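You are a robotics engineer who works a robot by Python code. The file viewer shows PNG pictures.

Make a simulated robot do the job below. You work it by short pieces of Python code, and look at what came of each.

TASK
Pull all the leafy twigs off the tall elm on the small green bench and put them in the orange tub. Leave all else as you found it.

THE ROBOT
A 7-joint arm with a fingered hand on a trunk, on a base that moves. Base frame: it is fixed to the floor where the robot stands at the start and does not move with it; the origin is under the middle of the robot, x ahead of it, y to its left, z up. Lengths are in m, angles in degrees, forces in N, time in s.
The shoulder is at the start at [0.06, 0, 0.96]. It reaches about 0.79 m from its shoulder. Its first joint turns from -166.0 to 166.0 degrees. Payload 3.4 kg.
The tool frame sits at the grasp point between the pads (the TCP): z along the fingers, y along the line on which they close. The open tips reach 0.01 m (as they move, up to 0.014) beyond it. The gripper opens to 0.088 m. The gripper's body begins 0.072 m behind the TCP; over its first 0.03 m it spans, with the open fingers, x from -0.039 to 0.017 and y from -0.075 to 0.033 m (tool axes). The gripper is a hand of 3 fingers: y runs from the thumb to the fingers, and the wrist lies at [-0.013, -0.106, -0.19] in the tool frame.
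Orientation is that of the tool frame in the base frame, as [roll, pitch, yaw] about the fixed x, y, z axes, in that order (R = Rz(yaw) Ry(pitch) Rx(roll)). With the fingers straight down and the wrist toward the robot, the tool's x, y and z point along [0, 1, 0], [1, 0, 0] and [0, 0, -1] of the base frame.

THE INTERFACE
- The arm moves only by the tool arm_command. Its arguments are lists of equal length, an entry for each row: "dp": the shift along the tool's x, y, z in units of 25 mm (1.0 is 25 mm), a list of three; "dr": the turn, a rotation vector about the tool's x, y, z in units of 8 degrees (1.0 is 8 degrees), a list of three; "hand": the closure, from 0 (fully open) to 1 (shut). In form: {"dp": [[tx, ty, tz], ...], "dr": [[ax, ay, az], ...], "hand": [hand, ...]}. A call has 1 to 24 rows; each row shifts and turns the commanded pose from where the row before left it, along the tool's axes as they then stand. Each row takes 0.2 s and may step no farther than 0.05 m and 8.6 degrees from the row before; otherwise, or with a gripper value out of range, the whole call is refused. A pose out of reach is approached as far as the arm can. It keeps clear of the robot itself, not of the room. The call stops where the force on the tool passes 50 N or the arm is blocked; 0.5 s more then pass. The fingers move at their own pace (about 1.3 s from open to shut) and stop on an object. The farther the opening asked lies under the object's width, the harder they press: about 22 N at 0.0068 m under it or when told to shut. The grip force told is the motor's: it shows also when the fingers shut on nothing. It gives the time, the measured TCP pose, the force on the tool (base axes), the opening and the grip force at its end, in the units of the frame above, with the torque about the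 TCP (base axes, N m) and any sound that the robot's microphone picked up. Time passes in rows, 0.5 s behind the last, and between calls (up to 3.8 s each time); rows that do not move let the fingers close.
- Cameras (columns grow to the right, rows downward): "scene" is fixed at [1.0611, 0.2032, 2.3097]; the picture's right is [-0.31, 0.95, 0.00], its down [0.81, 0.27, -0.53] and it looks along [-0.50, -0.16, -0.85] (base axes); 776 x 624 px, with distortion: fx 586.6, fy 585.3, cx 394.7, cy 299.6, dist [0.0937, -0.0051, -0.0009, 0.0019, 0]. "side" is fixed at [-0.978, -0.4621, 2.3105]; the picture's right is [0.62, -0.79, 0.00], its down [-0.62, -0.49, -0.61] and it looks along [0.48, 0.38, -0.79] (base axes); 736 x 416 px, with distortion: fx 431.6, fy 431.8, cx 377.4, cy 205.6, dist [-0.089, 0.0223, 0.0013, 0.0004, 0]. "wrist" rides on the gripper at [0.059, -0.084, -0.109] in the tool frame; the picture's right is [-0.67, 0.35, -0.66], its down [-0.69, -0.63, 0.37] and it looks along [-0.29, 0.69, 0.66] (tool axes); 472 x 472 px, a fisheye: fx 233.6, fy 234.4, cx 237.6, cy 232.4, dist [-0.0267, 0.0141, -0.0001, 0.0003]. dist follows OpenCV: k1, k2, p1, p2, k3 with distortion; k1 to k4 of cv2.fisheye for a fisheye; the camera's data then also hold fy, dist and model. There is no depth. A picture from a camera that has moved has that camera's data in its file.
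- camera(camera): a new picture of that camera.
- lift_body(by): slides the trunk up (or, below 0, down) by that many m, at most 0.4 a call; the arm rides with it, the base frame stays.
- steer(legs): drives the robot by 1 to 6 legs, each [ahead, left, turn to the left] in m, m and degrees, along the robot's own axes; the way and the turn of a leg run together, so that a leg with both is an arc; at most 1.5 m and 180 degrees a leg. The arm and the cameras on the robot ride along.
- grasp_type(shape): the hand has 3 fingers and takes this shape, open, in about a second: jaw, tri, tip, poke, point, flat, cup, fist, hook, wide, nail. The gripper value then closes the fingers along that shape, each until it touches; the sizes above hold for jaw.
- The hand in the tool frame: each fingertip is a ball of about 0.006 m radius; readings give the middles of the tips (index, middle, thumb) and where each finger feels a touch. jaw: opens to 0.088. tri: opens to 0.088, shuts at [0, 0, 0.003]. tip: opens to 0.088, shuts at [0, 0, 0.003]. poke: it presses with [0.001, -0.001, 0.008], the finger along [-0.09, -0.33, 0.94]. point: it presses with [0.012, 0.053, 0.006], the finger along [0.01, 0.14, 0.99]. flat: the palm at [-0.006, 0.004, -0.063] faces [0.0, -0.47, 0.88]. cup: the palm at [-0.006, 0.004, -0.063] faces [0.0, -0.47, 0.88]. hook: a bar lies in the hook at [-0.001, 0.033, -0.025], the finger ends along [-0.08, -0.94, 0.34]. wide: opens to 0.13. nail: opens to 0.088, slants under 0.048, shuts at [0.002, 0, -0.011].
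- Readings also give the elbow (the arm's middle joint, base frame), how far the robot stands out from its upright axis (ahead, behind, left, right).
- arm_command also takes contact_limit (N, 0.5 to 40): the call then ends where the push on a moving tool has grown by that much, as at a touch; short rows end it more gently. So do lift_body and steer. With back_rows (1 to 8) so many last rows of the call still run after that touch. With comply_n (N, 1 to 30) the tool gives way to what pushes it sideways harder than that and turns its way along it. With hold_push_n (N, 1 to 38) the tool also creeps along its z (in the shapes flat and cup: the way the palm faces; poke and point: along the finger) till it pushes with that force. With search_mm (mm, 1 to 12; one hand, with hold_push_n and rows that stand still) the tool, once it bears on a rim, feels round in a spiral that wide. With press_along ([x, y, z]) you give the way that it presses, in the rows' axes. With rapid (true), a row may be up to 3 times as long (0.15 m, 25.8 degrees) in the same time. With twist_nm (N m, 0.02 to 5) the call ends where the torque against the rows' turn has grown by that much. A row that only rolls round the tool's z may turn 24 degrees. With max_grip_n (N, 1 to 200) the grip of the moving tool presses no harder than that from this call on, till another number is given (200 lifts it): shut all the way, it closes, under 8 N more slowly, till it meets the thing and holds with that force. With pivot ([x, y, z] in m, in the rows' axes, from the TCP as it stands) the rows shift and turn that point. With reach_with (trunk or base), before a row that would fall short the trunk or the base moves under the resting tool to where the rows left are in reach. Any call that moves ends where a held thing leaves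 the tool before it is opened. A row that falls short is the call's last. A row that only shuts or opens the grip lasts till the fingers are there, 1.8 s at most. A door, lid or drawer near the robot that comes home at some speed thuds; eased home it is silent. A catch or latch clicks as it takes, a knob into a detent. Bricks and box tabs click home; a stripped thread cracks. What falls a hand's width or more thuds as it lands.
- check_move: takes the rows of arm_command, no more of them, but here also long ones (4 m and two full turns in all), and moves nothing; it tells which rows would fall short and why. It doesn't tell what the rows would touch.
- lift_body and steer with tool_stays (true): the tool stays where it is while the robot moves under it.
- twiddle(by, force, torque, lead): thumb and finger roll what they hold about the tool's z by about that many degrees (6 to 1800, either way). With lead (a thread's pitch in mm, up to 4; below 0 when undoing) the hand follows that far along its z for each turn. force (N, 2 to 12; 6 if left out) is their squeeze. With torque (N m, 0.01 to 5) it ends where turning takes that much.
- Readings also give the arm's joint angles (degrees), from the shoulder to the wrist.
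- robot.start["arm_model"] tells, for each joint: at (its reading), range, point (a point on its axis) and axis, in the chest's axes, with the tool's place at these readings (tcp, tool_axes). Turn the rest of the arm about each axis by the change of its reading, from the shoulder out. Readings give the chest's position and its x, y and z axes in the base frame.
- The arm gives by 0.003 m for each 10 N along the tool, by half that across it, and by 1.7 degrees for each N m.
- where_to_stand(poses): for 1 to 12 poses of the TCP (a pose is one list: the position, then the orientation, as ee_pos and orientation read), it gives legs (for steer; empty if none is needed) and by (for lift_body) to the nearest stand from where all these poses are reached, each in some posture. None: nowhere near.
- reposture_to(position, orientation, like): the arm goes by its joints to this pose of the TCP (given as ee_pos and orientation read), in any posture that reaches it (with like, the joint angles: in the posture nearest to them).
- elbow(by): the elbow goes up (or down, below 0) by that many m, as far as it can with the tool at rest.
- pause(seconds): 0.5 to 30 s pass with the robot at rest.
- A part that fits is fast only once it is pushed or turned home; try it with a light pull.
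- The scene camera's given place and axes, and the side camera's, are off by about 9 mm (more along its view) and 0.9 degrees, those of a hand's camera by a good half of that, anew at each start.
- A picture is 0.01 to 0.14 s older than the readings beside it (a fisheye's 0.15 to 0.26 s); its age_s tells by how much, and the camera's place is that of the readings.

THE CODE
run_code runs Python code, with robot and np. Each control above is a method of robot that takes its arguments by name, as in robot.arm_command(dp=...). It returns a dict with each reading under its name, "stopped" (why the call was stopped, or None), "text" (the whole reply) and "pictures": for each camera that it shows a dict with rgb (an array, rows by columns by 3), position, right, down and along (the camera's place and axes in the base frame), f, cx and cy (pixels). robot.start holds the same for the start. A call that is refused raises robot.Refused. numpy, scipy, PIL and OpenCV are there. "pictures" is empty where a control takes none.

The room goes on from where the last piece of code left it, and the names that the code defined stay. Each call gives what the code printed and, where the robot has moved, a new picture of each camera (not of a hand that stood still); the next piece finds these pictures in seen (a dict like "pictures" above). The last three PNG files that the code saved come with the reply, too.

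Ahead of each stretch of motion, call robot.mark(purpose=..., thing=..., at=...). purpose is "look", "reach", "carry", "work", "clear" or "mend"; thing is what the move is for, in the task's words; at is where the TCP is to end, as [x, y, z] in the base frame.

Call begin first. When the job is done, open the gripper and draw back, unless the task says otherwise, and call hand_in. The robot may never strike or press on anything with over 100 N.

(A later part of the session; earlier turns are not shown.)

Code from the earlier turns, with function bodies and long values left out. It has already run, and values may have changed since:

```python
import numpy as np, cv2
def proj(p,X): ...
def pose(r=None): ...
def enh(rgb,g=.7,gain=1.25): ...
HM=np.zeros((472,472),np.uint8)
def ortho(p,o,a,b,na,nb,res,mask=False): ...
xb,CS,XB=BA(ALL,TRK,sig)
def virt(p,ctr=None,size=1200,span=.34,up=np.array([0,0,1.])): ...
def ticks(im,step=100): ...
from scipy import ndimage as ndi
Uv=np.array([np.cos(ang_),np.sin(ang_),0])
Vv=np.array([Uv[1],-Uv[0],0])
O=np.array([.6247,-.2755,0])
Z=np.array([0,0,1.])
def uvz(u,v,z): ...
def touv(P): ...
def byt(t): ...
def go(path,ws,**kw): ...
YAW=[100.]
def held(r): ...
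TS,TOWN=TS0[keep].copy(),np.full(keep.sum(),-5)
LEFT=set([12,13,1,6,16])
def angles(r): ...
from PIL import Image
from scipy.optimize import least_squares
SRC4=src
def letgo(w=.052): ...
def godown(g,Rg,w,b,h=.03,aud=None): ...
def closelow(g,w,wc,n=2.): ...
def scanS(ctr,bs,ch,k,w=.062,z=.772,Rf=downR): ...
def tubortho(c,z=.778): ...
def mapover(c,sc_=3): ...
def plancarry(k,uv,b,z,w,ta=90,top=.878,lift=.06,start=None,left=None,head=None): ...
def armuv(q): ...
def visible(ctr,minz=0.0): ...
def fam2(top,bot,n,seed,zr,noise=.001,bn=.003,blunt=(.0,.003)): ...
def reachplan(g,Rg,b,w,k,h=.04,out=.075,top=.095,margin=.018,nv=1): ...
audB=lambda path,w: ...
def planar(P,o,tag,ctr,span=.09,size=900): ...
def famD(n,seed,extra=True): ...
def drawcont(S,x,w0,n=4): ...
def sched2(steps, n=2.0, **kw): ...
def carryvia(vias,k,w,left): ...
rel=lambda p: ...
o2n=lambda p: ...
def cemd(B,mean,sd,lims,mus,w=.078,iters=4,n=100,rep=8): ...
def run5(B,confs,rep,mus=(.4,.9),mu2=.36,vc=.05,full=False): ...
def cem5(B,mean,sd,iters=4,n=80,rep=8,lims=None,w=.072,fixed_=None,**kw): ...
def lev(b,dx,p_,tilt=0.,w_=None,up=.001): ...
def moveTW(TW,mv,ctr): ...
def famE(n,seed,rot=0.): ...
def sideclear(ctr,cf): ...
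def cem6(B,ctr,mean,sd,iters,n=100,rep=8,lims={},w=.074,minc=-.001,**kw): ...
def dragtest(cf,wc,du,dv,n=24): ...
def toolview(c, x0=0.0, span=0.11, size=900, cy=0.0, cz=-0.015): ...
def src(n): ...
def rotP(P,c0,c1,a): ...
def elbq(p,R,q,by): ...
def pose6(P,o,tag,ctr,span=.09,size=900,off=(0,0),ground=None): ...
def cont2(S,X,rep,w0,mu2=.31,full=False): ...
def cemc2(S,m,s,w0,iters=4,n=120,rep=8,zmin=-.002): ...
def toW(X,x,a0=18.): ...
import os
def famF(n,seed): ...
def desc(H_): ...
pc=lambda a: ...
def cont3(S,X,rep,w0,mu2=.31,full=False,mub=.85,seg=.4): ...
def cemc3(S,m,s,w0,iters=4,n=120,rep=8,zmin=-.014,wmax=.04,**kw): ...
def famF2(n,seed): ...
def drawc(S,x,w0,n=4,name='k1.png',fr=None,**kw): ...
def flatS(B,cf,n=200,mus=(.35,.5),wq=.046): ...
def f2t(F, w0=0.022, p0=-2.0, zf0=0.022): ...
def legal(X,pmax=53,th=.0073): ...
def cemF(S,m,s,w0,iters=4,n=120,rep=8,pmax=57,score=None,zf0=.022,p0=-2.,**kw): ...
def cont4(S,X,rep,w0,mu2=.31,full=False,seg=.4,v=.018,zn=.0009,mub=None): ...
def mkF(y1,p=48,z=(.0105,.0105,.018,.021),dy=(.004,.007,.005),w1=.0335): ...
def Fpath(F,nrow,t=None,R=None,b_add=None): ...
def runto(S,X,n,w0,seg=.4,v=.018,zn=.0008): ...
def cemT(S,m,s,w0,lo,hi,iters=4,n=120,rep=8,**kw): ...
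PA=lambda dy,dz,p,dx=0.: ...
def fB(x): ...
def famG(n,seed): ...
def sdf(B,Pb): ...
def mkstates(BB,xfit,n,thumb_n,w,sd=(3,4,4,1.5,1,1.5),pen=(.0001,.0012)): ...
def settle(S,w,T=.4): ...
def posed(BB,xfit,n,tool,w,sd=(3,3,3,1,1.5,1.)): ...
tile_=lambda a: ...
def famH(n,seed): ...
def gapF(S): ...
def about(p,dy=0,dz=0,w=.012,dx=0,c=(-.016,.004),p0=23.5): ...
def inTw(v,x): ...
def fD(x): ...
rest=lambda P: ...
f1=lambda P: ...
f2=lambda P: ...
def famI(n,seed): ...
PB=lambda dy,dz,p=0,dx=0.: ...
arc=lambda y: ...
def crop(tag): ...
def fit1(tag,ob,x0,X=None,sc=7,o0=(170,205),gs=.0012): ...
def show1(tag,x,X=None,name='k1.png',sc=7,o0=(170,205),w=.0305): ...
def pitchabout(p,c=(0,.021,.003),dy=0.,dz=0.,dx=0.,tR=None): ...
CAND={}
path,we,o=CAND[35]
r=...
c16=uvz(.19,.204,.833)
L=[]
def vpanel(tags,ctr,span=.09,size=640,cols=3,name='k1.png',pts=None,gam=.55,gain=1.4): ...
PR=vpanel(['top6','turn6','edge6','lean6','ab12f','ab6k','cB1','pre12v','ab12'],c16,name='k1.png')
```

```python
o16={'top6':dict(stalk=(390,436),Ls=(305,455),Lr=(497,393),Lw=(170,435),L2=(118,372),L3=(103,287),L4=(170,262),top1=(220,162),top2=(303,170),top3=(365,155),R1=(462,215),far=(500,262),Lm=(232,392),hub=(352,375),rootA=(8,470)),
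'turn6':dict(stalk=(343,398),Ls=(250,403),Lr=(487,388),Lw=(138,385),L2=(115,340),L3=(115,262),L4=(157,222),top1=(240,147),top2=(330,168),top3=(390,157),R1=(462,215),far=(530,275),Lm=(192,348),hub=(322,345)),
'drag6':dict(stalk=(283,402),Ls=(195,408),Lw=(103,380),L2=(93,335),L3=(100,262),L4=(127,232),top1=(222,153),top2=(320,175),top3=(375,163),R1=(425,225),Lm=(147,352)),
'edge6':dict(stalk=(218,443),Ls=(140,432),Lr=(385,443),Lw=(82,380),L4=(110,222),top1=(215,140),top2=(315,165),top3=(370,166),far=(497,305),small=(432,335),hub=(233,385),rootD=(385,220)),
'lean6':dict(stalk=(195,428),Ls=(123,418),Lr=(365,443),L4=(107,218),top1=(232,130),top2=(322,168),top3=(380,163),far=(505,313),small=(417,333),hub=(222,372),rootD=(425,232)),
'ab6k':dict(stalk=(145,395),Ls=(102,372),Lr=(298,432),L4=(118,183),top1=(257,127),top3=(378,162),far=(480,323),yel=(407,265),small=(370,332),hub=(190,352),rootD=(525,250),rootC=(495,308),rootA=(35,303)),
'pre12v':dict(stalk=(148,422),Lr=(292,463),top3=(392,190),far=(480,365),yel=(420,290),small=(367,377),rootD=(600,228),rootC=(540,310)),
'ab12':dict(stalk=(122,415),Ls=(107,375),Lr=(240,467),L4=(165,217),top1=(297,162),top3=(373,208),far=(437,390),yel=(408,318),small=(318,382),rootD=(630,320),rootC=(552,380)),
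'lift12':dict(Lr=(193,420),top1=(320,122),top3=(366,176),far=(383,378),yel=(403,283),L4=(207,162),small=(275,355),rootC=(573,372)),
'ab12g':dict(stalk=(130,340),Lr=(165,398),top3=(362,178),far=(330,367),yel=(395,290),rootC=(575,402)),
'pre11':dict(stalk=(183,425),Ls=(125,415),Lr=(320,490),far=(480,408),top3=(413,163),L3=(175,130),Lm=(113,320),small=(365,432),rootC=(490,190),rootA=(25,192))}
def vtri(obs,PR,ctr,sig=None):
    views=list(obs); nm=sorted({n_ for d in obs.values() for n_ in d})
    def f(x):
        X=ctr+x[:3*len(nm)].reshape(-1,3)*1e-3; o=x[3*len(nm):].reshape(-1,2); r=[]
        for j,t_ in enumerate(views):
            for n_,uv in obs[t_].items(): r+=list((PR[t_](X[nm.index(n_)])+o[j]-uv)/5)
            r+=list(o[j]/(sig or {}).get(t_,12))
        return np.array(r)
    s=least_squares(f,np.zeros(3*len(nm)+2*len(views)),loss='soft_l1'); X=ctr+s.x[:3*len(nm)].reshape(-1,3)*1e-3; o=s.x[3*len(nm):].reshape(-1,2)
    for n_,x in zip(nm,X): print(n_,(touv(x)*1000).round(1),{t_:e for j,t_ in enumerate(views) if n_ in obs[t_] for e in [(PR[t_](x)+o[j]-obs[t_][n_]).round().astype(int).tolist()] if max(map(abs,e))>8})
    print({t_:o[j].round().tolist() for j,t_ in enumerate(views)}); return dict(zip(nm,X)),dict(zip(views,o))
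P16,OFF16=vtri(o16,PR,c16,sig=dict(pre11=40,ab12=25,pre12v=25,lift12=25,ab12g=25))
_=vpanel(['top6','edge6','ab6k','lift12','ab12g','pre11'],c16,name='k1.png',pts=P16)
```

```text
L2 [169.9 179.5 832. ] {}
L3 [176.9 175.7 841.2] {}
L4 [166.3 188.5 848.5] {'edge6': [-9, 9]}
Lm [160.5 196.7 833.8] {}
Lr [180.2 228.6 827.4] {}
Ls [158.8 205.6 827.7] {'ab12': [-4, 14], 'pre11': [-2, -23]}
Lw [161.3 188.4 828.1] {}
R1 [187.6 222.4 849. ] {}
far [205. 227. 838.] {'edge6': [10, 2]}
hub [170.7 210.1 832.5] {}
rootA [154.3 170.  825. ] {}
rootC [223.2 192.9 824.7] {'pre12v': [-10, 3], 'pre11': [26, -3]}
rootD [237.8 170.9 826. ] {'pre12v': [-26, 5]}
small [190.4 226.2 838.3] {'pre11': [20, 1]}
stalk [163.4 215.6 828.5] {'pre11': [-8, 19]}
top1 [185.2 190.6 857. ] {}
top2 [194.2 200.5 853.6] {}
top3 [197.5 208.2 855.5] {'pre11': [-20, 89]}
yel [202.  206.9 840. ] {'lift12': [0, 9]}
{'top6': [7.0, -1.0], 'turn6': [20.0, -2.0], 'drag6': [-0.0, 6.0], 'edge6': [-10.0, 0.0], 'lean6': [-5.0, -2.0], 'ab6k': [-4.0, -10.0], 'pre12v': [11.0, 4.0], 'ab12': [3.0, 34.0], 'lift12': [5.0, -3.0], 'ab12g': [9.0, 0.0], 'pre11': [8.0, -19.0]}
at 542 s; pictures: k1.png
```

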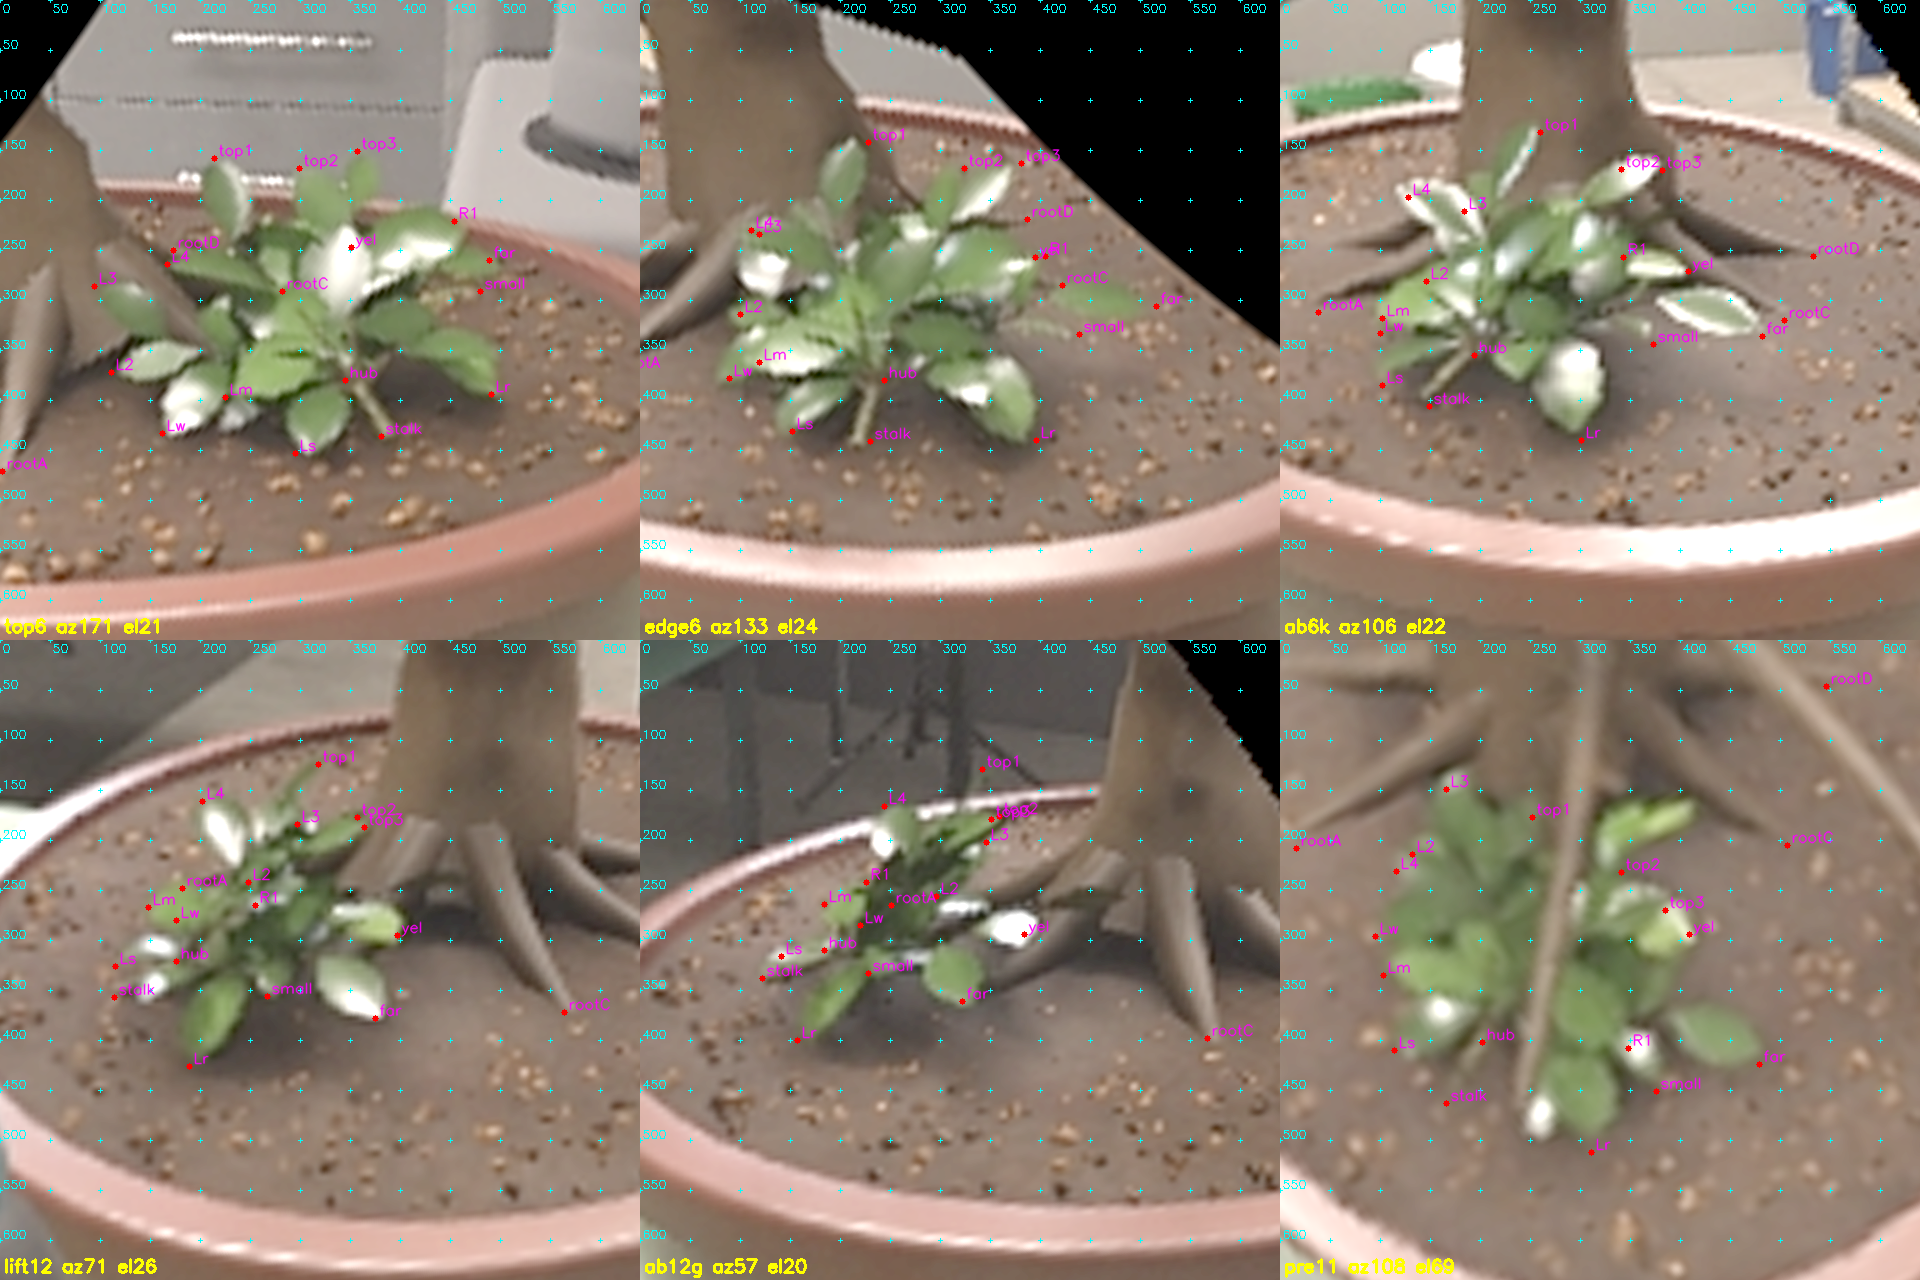

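```python
c16b=uvz(.186,.204,.836)
PR2=vpanel(['ab12g','slip12b','at12n','ab12d','hold12','flat6b'],c16b,span=.075,size=660,name='k1.png',gam=.45,gain=1.4)
PR2.update(vpanel(['pre11','after13','pre9','pre4','pre1','pre6','pre2','after12','drop0b'],c16b,span=.09,size=600,name='k2.png',pts={k:v for k,v in P16.items() if k in('stalk','far','yel','top1','L3','Lr')}))
```

```text
at 542 s; pictures: k1.png, k2.png
```

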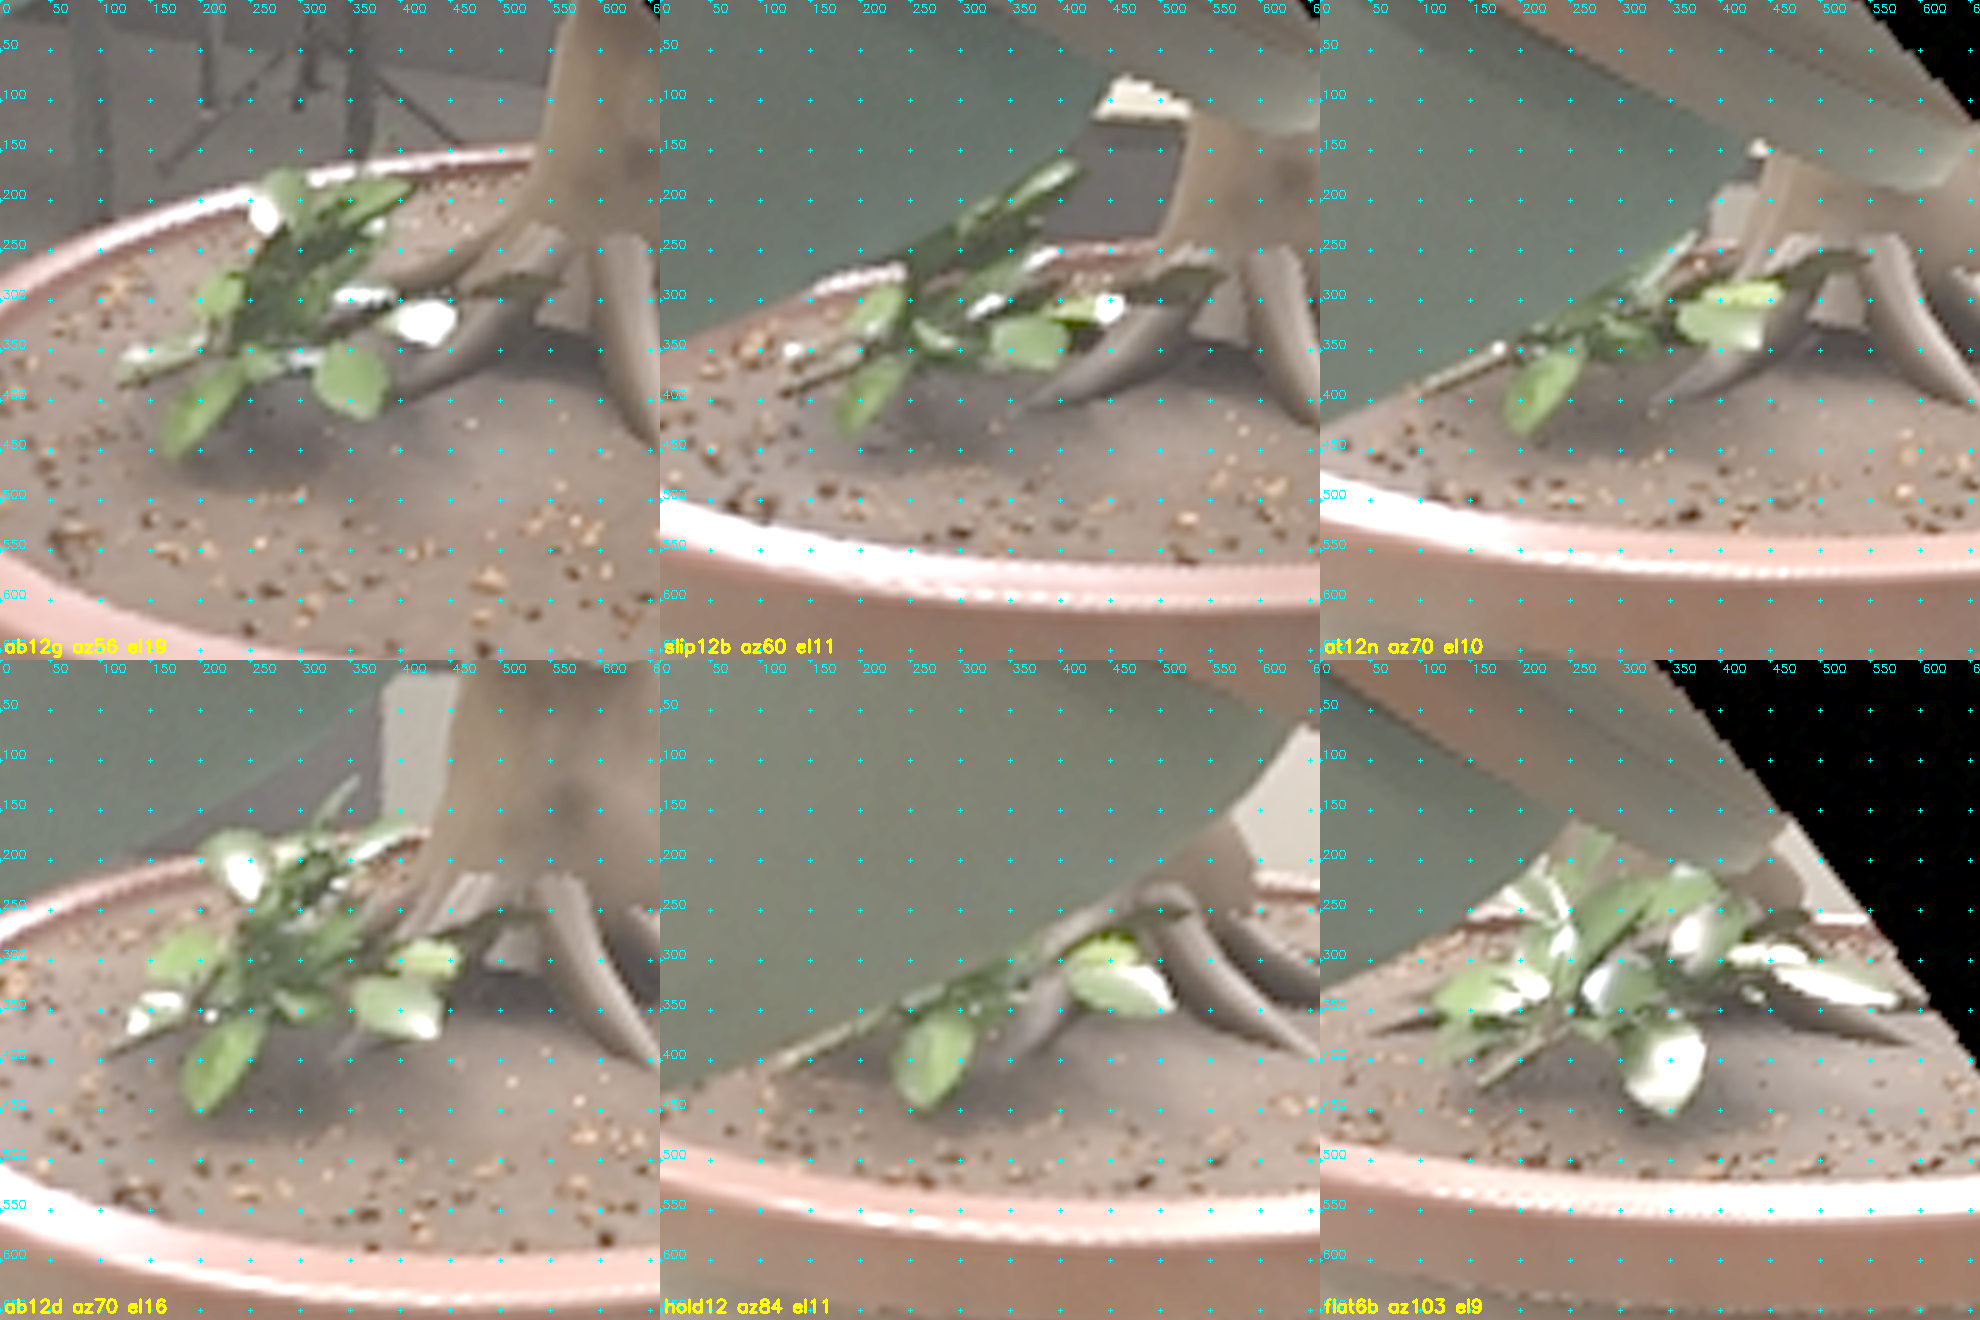

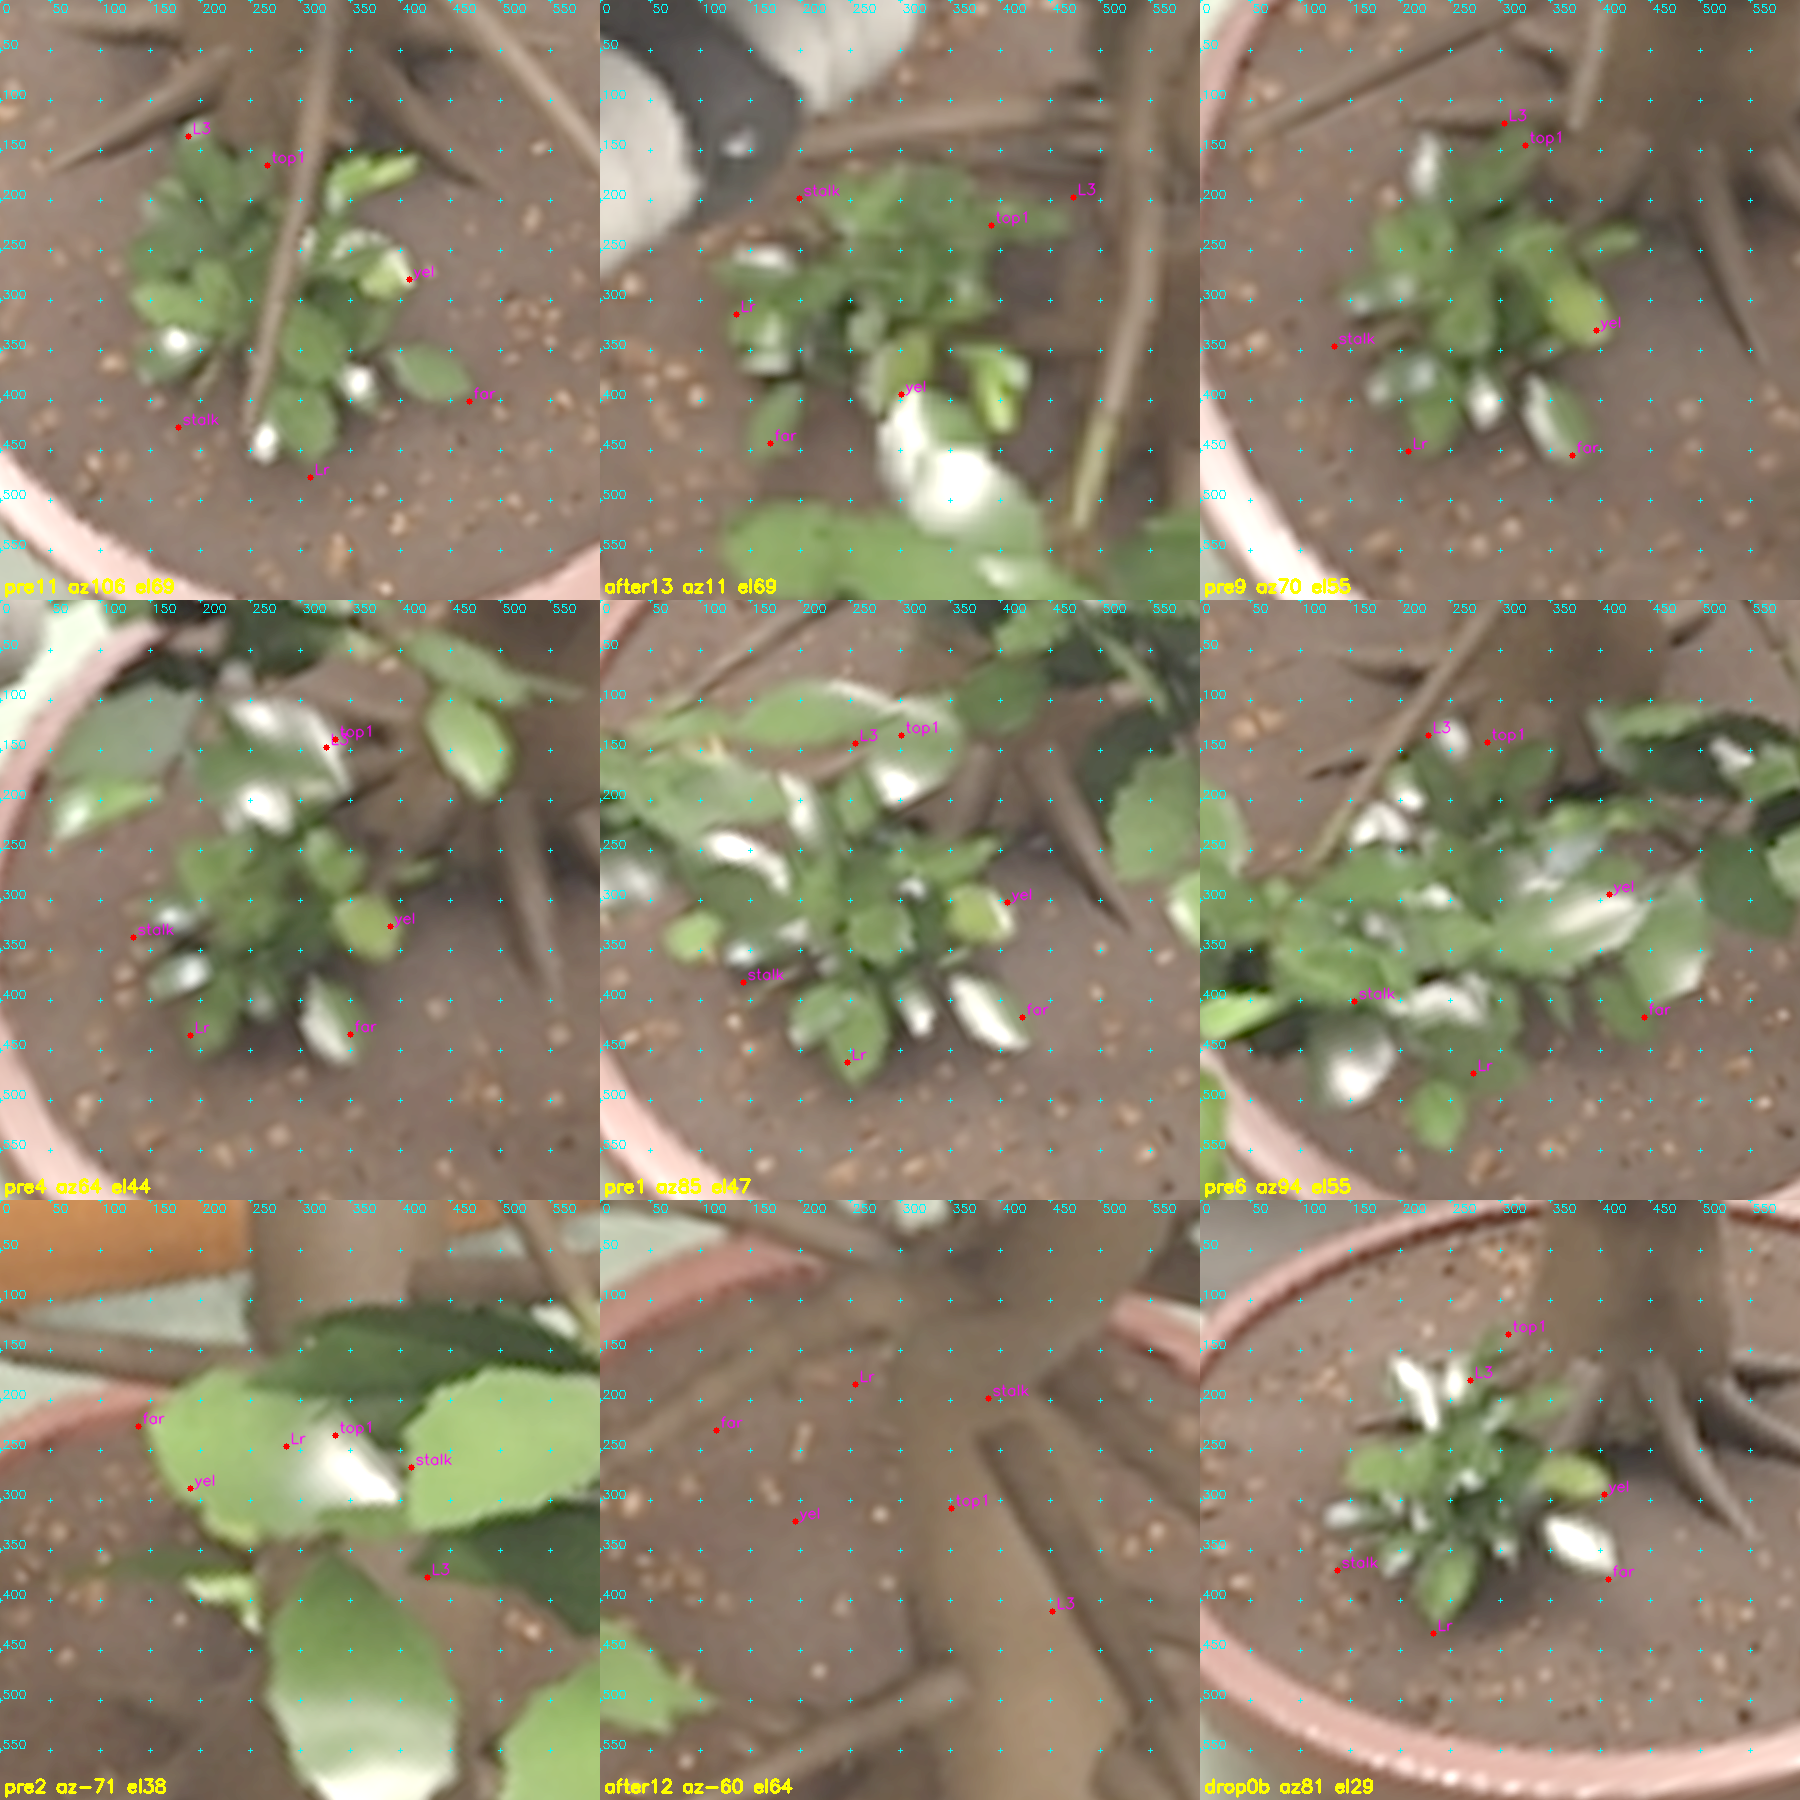

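```python
PR3=dict(PR2); PR3['ab12g']=vpanel(['ab12g'],c16b,span=.075,size=660,name='k3.png')['ab12g']
o16b={'ab12g':dict(deep=(548,290),far=(372,420),yel=(457,325),Lr=(168,463),top3=(412,185),stalk=(115,385),top1=(392,130)),
'slip12b':dict(deep=(570,272),Lr=(180,437),top3=(418,163),stalk=(118,392),rootB=(348,413),far=(400,368),yel=(467,305)),
'at12n':dict(deep=(548,257),Lr=(200,432),rootB=(330,408),far=(443,350),yel=(463,293)),
'ab12d':dict(deep=(538,250),Lr=(200,455),far=(440,375),yel=(462,298),stalk=(103,393),top1=(358,115),rootB=(330,405)),
'hold12':dict(deep=(530,255),Lr=(265,450),far=(513,350),rootB=(345,405),stalk=(105,410)),
'pre11':dict(deep=(415,158),far=(470,395),Lr=(318,460),Lr2=(265,462),stalk=(190,398),small=(360,403),L3=(190,125)),
'pre9':dict(deep=(437,236),far=(372,462),Lr=(228,455),Lr2=(170,402),yel=(400,345),stalk=(140,345),small=(283,420)),
'pre4':dict(deep=(440,263),far=(345,462),Lr=(200,450),Lr2=(150,395),yel=(392,352),small=(262,412)),
'pre1':dict(far=(425,447),Lr=(255,483),Lr2=(197,443),yel=(415,322),small=(325,432))}
def vtri2(obs,PR,ctr,P0):
    views=list(obs); nm=sorted({n_ for d in obs.values() for n_ in d if n_ not in P0}); out={}
    off={t_:np.median([np.array(uv)-PR[t_](P0[n_]) for n_,uv in obs[t_].items() if n_ in P0],0) for t_ in views}
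    for n_ in nm:
        vs=[t_ for t_ in views if n_ in obs[t_]]; s=least_squares(lambda x:np.concatenate([(PR[t_](ctr+x*1e-3)+off[t_]-obs[t_][n_])/6 for t_ in vs]),np.zeros(3),loss='soft_l1'); out[n_]=ctr+s.x*1e-3; print(n_,(touv(out[n_])*1000).round(1),(s.fun*6).round().astype(int).reshape(-1,2).tolist())
    print({k:v.round().tolist() for k,v in off.items()}); return out
P16.update(vtri2(o16b,PR3,c16b,P16))
Q=touv(TS[:,:3]); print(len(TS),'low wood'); 
for k in sorted(set(TOWN)):
    m_=(TOWN==k)&(Q[:,2]<1.02)
    if m_.any(): q_=Q[m_]; print(k,m_.sum(),q_[0].round(3),q_[-1].round(3),TS[m_,3][[0,-1]].round(4))
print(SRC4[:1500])
```

```text
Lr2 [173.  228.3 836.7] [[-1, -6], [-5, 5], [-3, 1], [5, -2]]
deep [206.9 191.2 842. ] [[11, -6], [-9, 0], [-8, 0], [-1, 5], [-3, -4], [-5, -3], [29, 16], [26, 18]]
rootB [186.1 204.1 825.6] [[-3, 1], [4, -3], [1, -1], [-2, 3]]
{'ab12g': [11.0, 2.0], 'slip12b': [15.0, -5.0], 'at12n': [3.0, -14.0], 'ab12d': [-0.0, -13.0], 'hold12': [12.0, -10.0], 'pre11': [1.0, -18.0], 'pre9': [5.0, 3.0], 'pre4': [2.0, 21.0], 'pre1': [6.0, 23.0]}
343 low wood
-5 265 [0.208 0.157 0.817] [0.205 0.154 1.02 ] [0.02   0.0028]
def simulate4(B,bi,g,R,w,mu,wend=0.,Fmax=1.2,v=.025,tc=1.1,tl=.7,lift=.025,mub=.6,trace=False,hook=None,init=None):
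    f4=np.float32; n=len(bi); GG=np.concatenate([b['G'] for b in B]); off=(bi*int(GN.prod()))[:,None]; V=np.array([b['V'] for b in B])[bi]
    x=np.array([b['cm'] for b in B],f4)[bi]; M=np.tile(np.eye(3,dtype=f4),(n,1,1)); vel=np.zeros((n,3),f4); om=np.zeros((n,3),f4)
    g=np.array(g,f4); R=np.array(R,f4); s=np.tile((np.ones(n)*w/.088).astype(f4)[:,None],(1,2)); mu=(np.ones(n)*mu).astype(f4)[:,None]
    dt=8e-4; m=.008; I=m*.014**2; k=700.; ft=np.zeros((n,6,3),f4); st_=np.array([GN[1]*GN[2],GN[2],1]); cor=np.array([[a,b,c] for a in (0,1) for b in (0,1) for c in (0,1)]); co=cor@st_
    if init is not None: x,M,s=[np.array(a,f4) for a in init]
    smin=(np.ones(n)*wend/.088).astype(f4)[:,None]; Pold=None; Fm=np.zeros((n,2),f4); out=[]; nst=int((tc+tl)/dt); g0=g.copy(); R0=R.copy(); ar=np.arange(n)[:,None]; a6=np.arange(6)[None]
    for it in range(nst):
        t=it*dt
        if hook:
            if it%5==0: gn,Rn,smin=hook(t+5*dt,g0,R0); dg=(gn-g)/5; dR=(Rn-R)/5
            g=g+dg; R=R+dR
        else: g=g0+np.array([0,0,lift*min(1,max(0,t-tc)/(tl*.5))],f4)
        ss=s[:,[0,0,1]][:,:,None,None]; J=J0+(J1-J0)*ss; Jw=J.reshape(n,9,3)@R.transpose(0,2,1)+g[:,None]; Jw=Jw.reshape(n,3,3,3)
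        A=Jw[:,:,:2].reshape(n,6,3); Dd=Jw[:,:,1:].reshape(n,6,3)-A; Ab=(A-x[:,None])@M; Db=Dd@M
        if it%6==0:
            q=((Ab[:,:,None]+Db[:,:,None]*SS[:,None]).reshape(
at 542 s; pictures: k3.png
```

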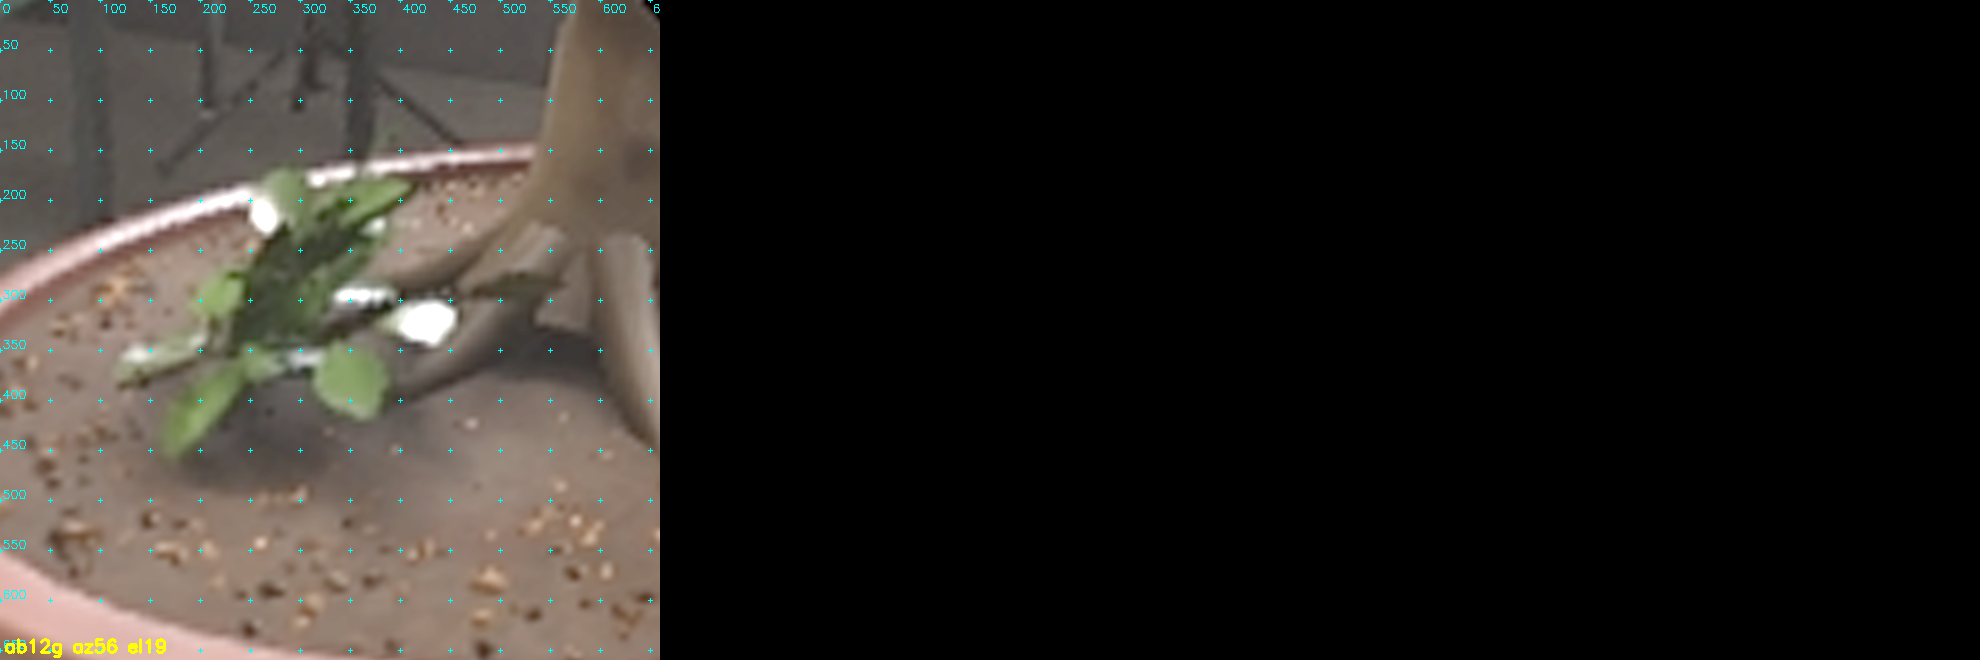

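```python
cT=uvz(.19,.2,.885); ang=np.radians(np.arange(0,360,6)); RIM=np.array([uvz(.195+.08*np.cos(a),.152+.104*np.sin(a),.828) for a in ang])
ims=[]
for t_ in ('drag6','turn6','mid6','ab12e'):
    v=virt(byt(t_),cT,950,.22); im=enh(v['rgb'],.6,1.3).copy(); f=v['f']
    for p,r_ in zip(TS[:,:3],TS[:,3]):
        u=proj(v,p[None])[0]; cv2.circle(im,(int(u[0]),int(u[1])),max(1,int(r_*f/np.linalg.norm(p-v['position']))),(255,0,0),1)
    for u in proj(v,RIM): cv2.circle(im,(int(u[0]),int(u[1])),2,(0,0,255),-1)
    cv2.putText(im,t_,(4,20),0,.7,(255,255,0),2); ims.append(im)
Image.fromarray(np.vstack([np.hstack(ims[:2]),np.hstack(ims[2:])])).save('k1.png')
```

```text
at 542 s; pictures: k1.png
```

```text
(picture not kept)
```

```python
tags=('turn6','top6','edge6','ab12e','ab6k','lift12','drag6','pre12v'); cP=uvz(.195,.17,.828); VV_={t_:virt(byt(t_),cP,700,.26) for t_ in tags}
def rimmask(v):
    a=v['rgb'].astype(float); s=a.sum(2)+1; return cv2.GaussianBlur(np.clip((a[...,0]-a[...,1])/s*10-.55,0,.5)*(a[...,2]/(a[...,1]+1)>.75)*(s>60),(0,0),2.)
RM={t_:rimmask(v) for t_,v in VV_.items()}
def rimpts(x,dr=0,dz=0):
    a=np.radians(np.arange(0,360,3)); c,s=np.cos(np.radians(x[4])),np.sin(np.radians(x[4])); e=np.c_[(x[2]+dr)*np.cos(a),(x[3]+dr)*np.sin(a)]@np.array([[c,s],[-s,c]])+x[:2]; return O+e[:,:1]*Uv+e[:,1:]*Vv+Z*(x[5]+dz)
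def sc_(x):
    P=np.vstack([rimpts(x),rimpts(x,.002,-.003)]); return -sum(ndi.map_coordinates(RM[t_],proj(VV_[t_],P)[:,::-1].T,order=1).sum() for t_ in tags)
from scipy.optimize import minimize
sv=np.array([.003,.003,.003,.003,4,.002]); best=None
for v0 in (.155,.162,.17):
  for z0 in (.818,.824):
    s=minimize(lambda y:sc_(np.array([.195,v0,.075,.1,0,z0])+y*sv),np.zeros(6),method='Powell',options=dict(maxfev=900)); x=np.array([.195,v0,.075,.1,0,z0])+s.x*sv
    if best is None or s.fun<best[0]: best=(s.fun,x)
xr=best[1]; print(best)
ims=[]
for t_ in tags[:6]:
    im=enh(VV_[t_]['rgb'],.6,1.3).copy()
    for u in proj(VV_[t_],rimpts(xr)): cv2.circle(im,(int(u[0]),int(u[1])),1,(0,0,255),-1)
    ims.append(im)
Image.fromarray(np.vstack([np.hstack(ims[:3]),np.hstack(ims[3:])])).save('k1.png')
```

```text
(np.float64(-437.43034284691635), array([ 0.1969,  0.1551,  0.073 ,  0.0942, 16.6152,  0.8221]))
at 542 s; pictures: none, as the robot has not moved
```

```python
ims=[]
for t_ in tags[:6]:
    im=enh(VV_[t_]['rgb'],.6,1.3).copy()
    for u in proj(VV_[t_],rimpts(xr)): cv2.circle(im,(int(u[0]),int(u[1])),1,(0,0,255),-1)
    ims.append(im)
Image.fromarray(np.vstack([np.hstack(ims[:3]),np.hstack(ims[3:])])).save('k4.png')
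```

```text
at 542 s; pictures: none, as the robot has not moved
```

```python
print(os.getcwd(),[(f,os.path.getsize(f)) for f in os.listdir('.') if f.startswith('k') and f.endswith('.png')][:10])
A__=np.vstack([np.hstack(ims[:3]),np.hstack(ims[3:])]); print(A__.shape,A__.dtype); Image.fromarray(A__).resize((1800,1200),Image.LANCZOS).save('k1.png')
```

```text
/workdir/runs/start0 [('k1.png', 2188281), ('k6.png', 403909), ('k3.png', 363939), ('k4.png', 2188281), ('k0.png', 620563), ('k7.png', 1400645), ('k5.png', 412954), ('k2.png', 2604387)]
(1400, 2100, 3) uint8
at 542 s; pictures: k1.png
```

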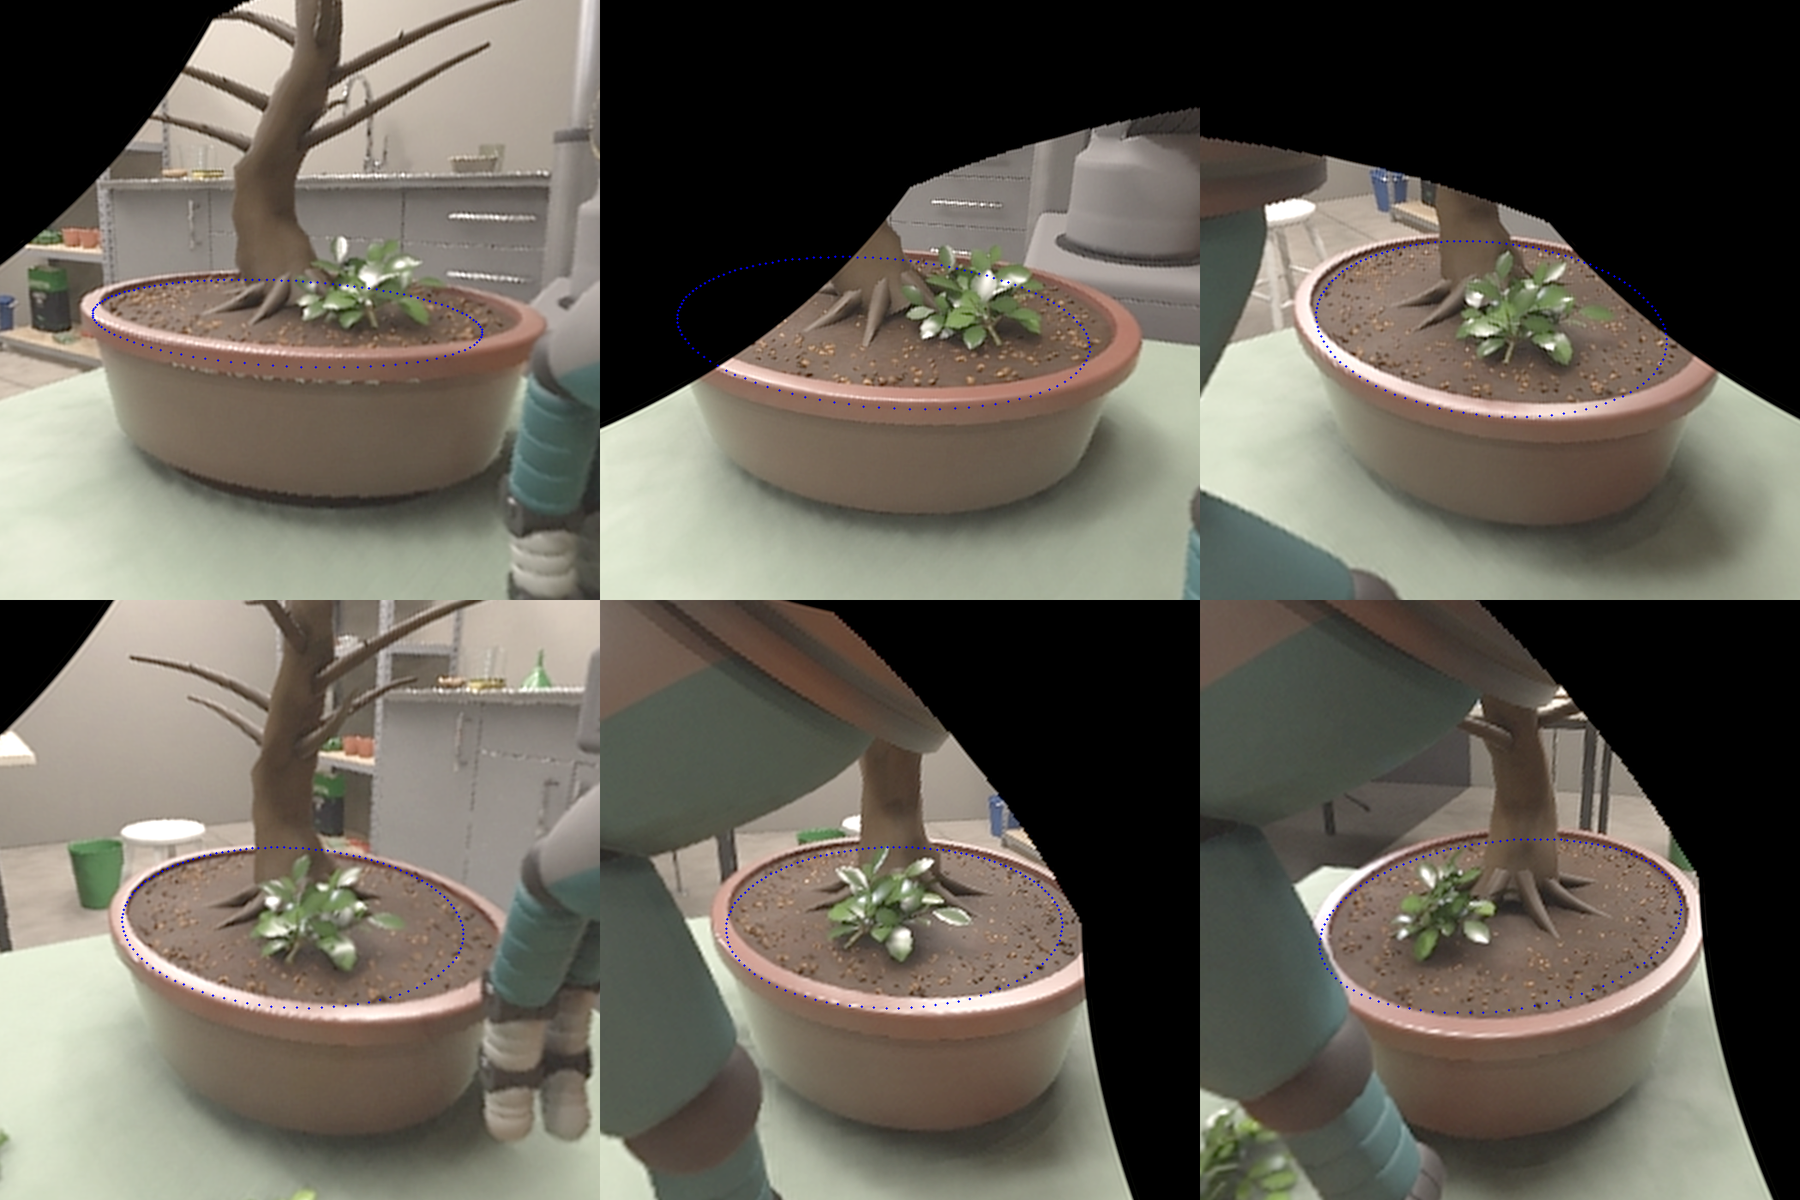

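```python
RP={'turn6':[(85,305),(110,325),(200,343),(300,350),(400,350),(480,345),(532,320),(500,295),(450,283),(200,272),(120,285)],
'top6':[(130,372),(200,388),(300,398),(400,397),(470,380),(518,350),(522,320),(480,287),(430,268)],
'edge6':[(105,305),(120,350),(180,388),(260,408),(350,412),(430,400),(490,372),(150,262),(210,241),(350,243)],
'ab12e':[(118,315),(135,355),(200,392),(280,410),(370,415),(450,402),(160,267),(230,246),(380,255),(450,280)],
'ab6k':[(118,320),(135,362),(200,395),(300,407),(400,395),(460,372),(160,265),(230,242),(380,250),(450,277)],
'lift12':[(125,320),(150,385),(220,420),(300,427),(400,403),(470,360),(492,305),(450,252),(380,232),(250,242),(180,272)]}
def segd(P,C):
    A=C[None]; B=np.roll(C,-1,0)[None]; d=B-A; f=np.clip(((P[:,None]-A)*d).sum(-1)/(d*d).sum(-1),0,1); return np.linalg.norm(A+d*f[...,None]-P[:,None],axis=-1).min(1)
s=least_squares(lambda x:np.concatenate([segd(np.array(v)*7/6,proj(VV_[t_],rimpts(x))) for t_,v in RP.items()]),[.195,.16,.075,.1,-10,.826],x_scale=sv,loss='soft_l1',f_scale=2); xr=s.x; print(xr.round(4),np.percentile(s.fun,[50,90]))
ims=[]
for t_ in tags[:6]:
    im=enh(VV_[t_]['rgb'],.6,1.3).copy()
    for u in proj(VV_[t_],rimpts(xr)): cv2.circle(im,(int(u[0]),int(u[1])),1,(0,0,255),-1)
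    ims.append(im)
Image.fromarray(np.vstack([np.hstack(ims[:3]),np.hstack(ims[3:])])).resize((1800,1200),Image.LANCZOS).save('k1.png')
```

```text
[0.1966 0.1637 0.0785 0.0959 5.8436 0.8277] [2.7274 8.7518]
at 542 s; pictures: k1.png
```

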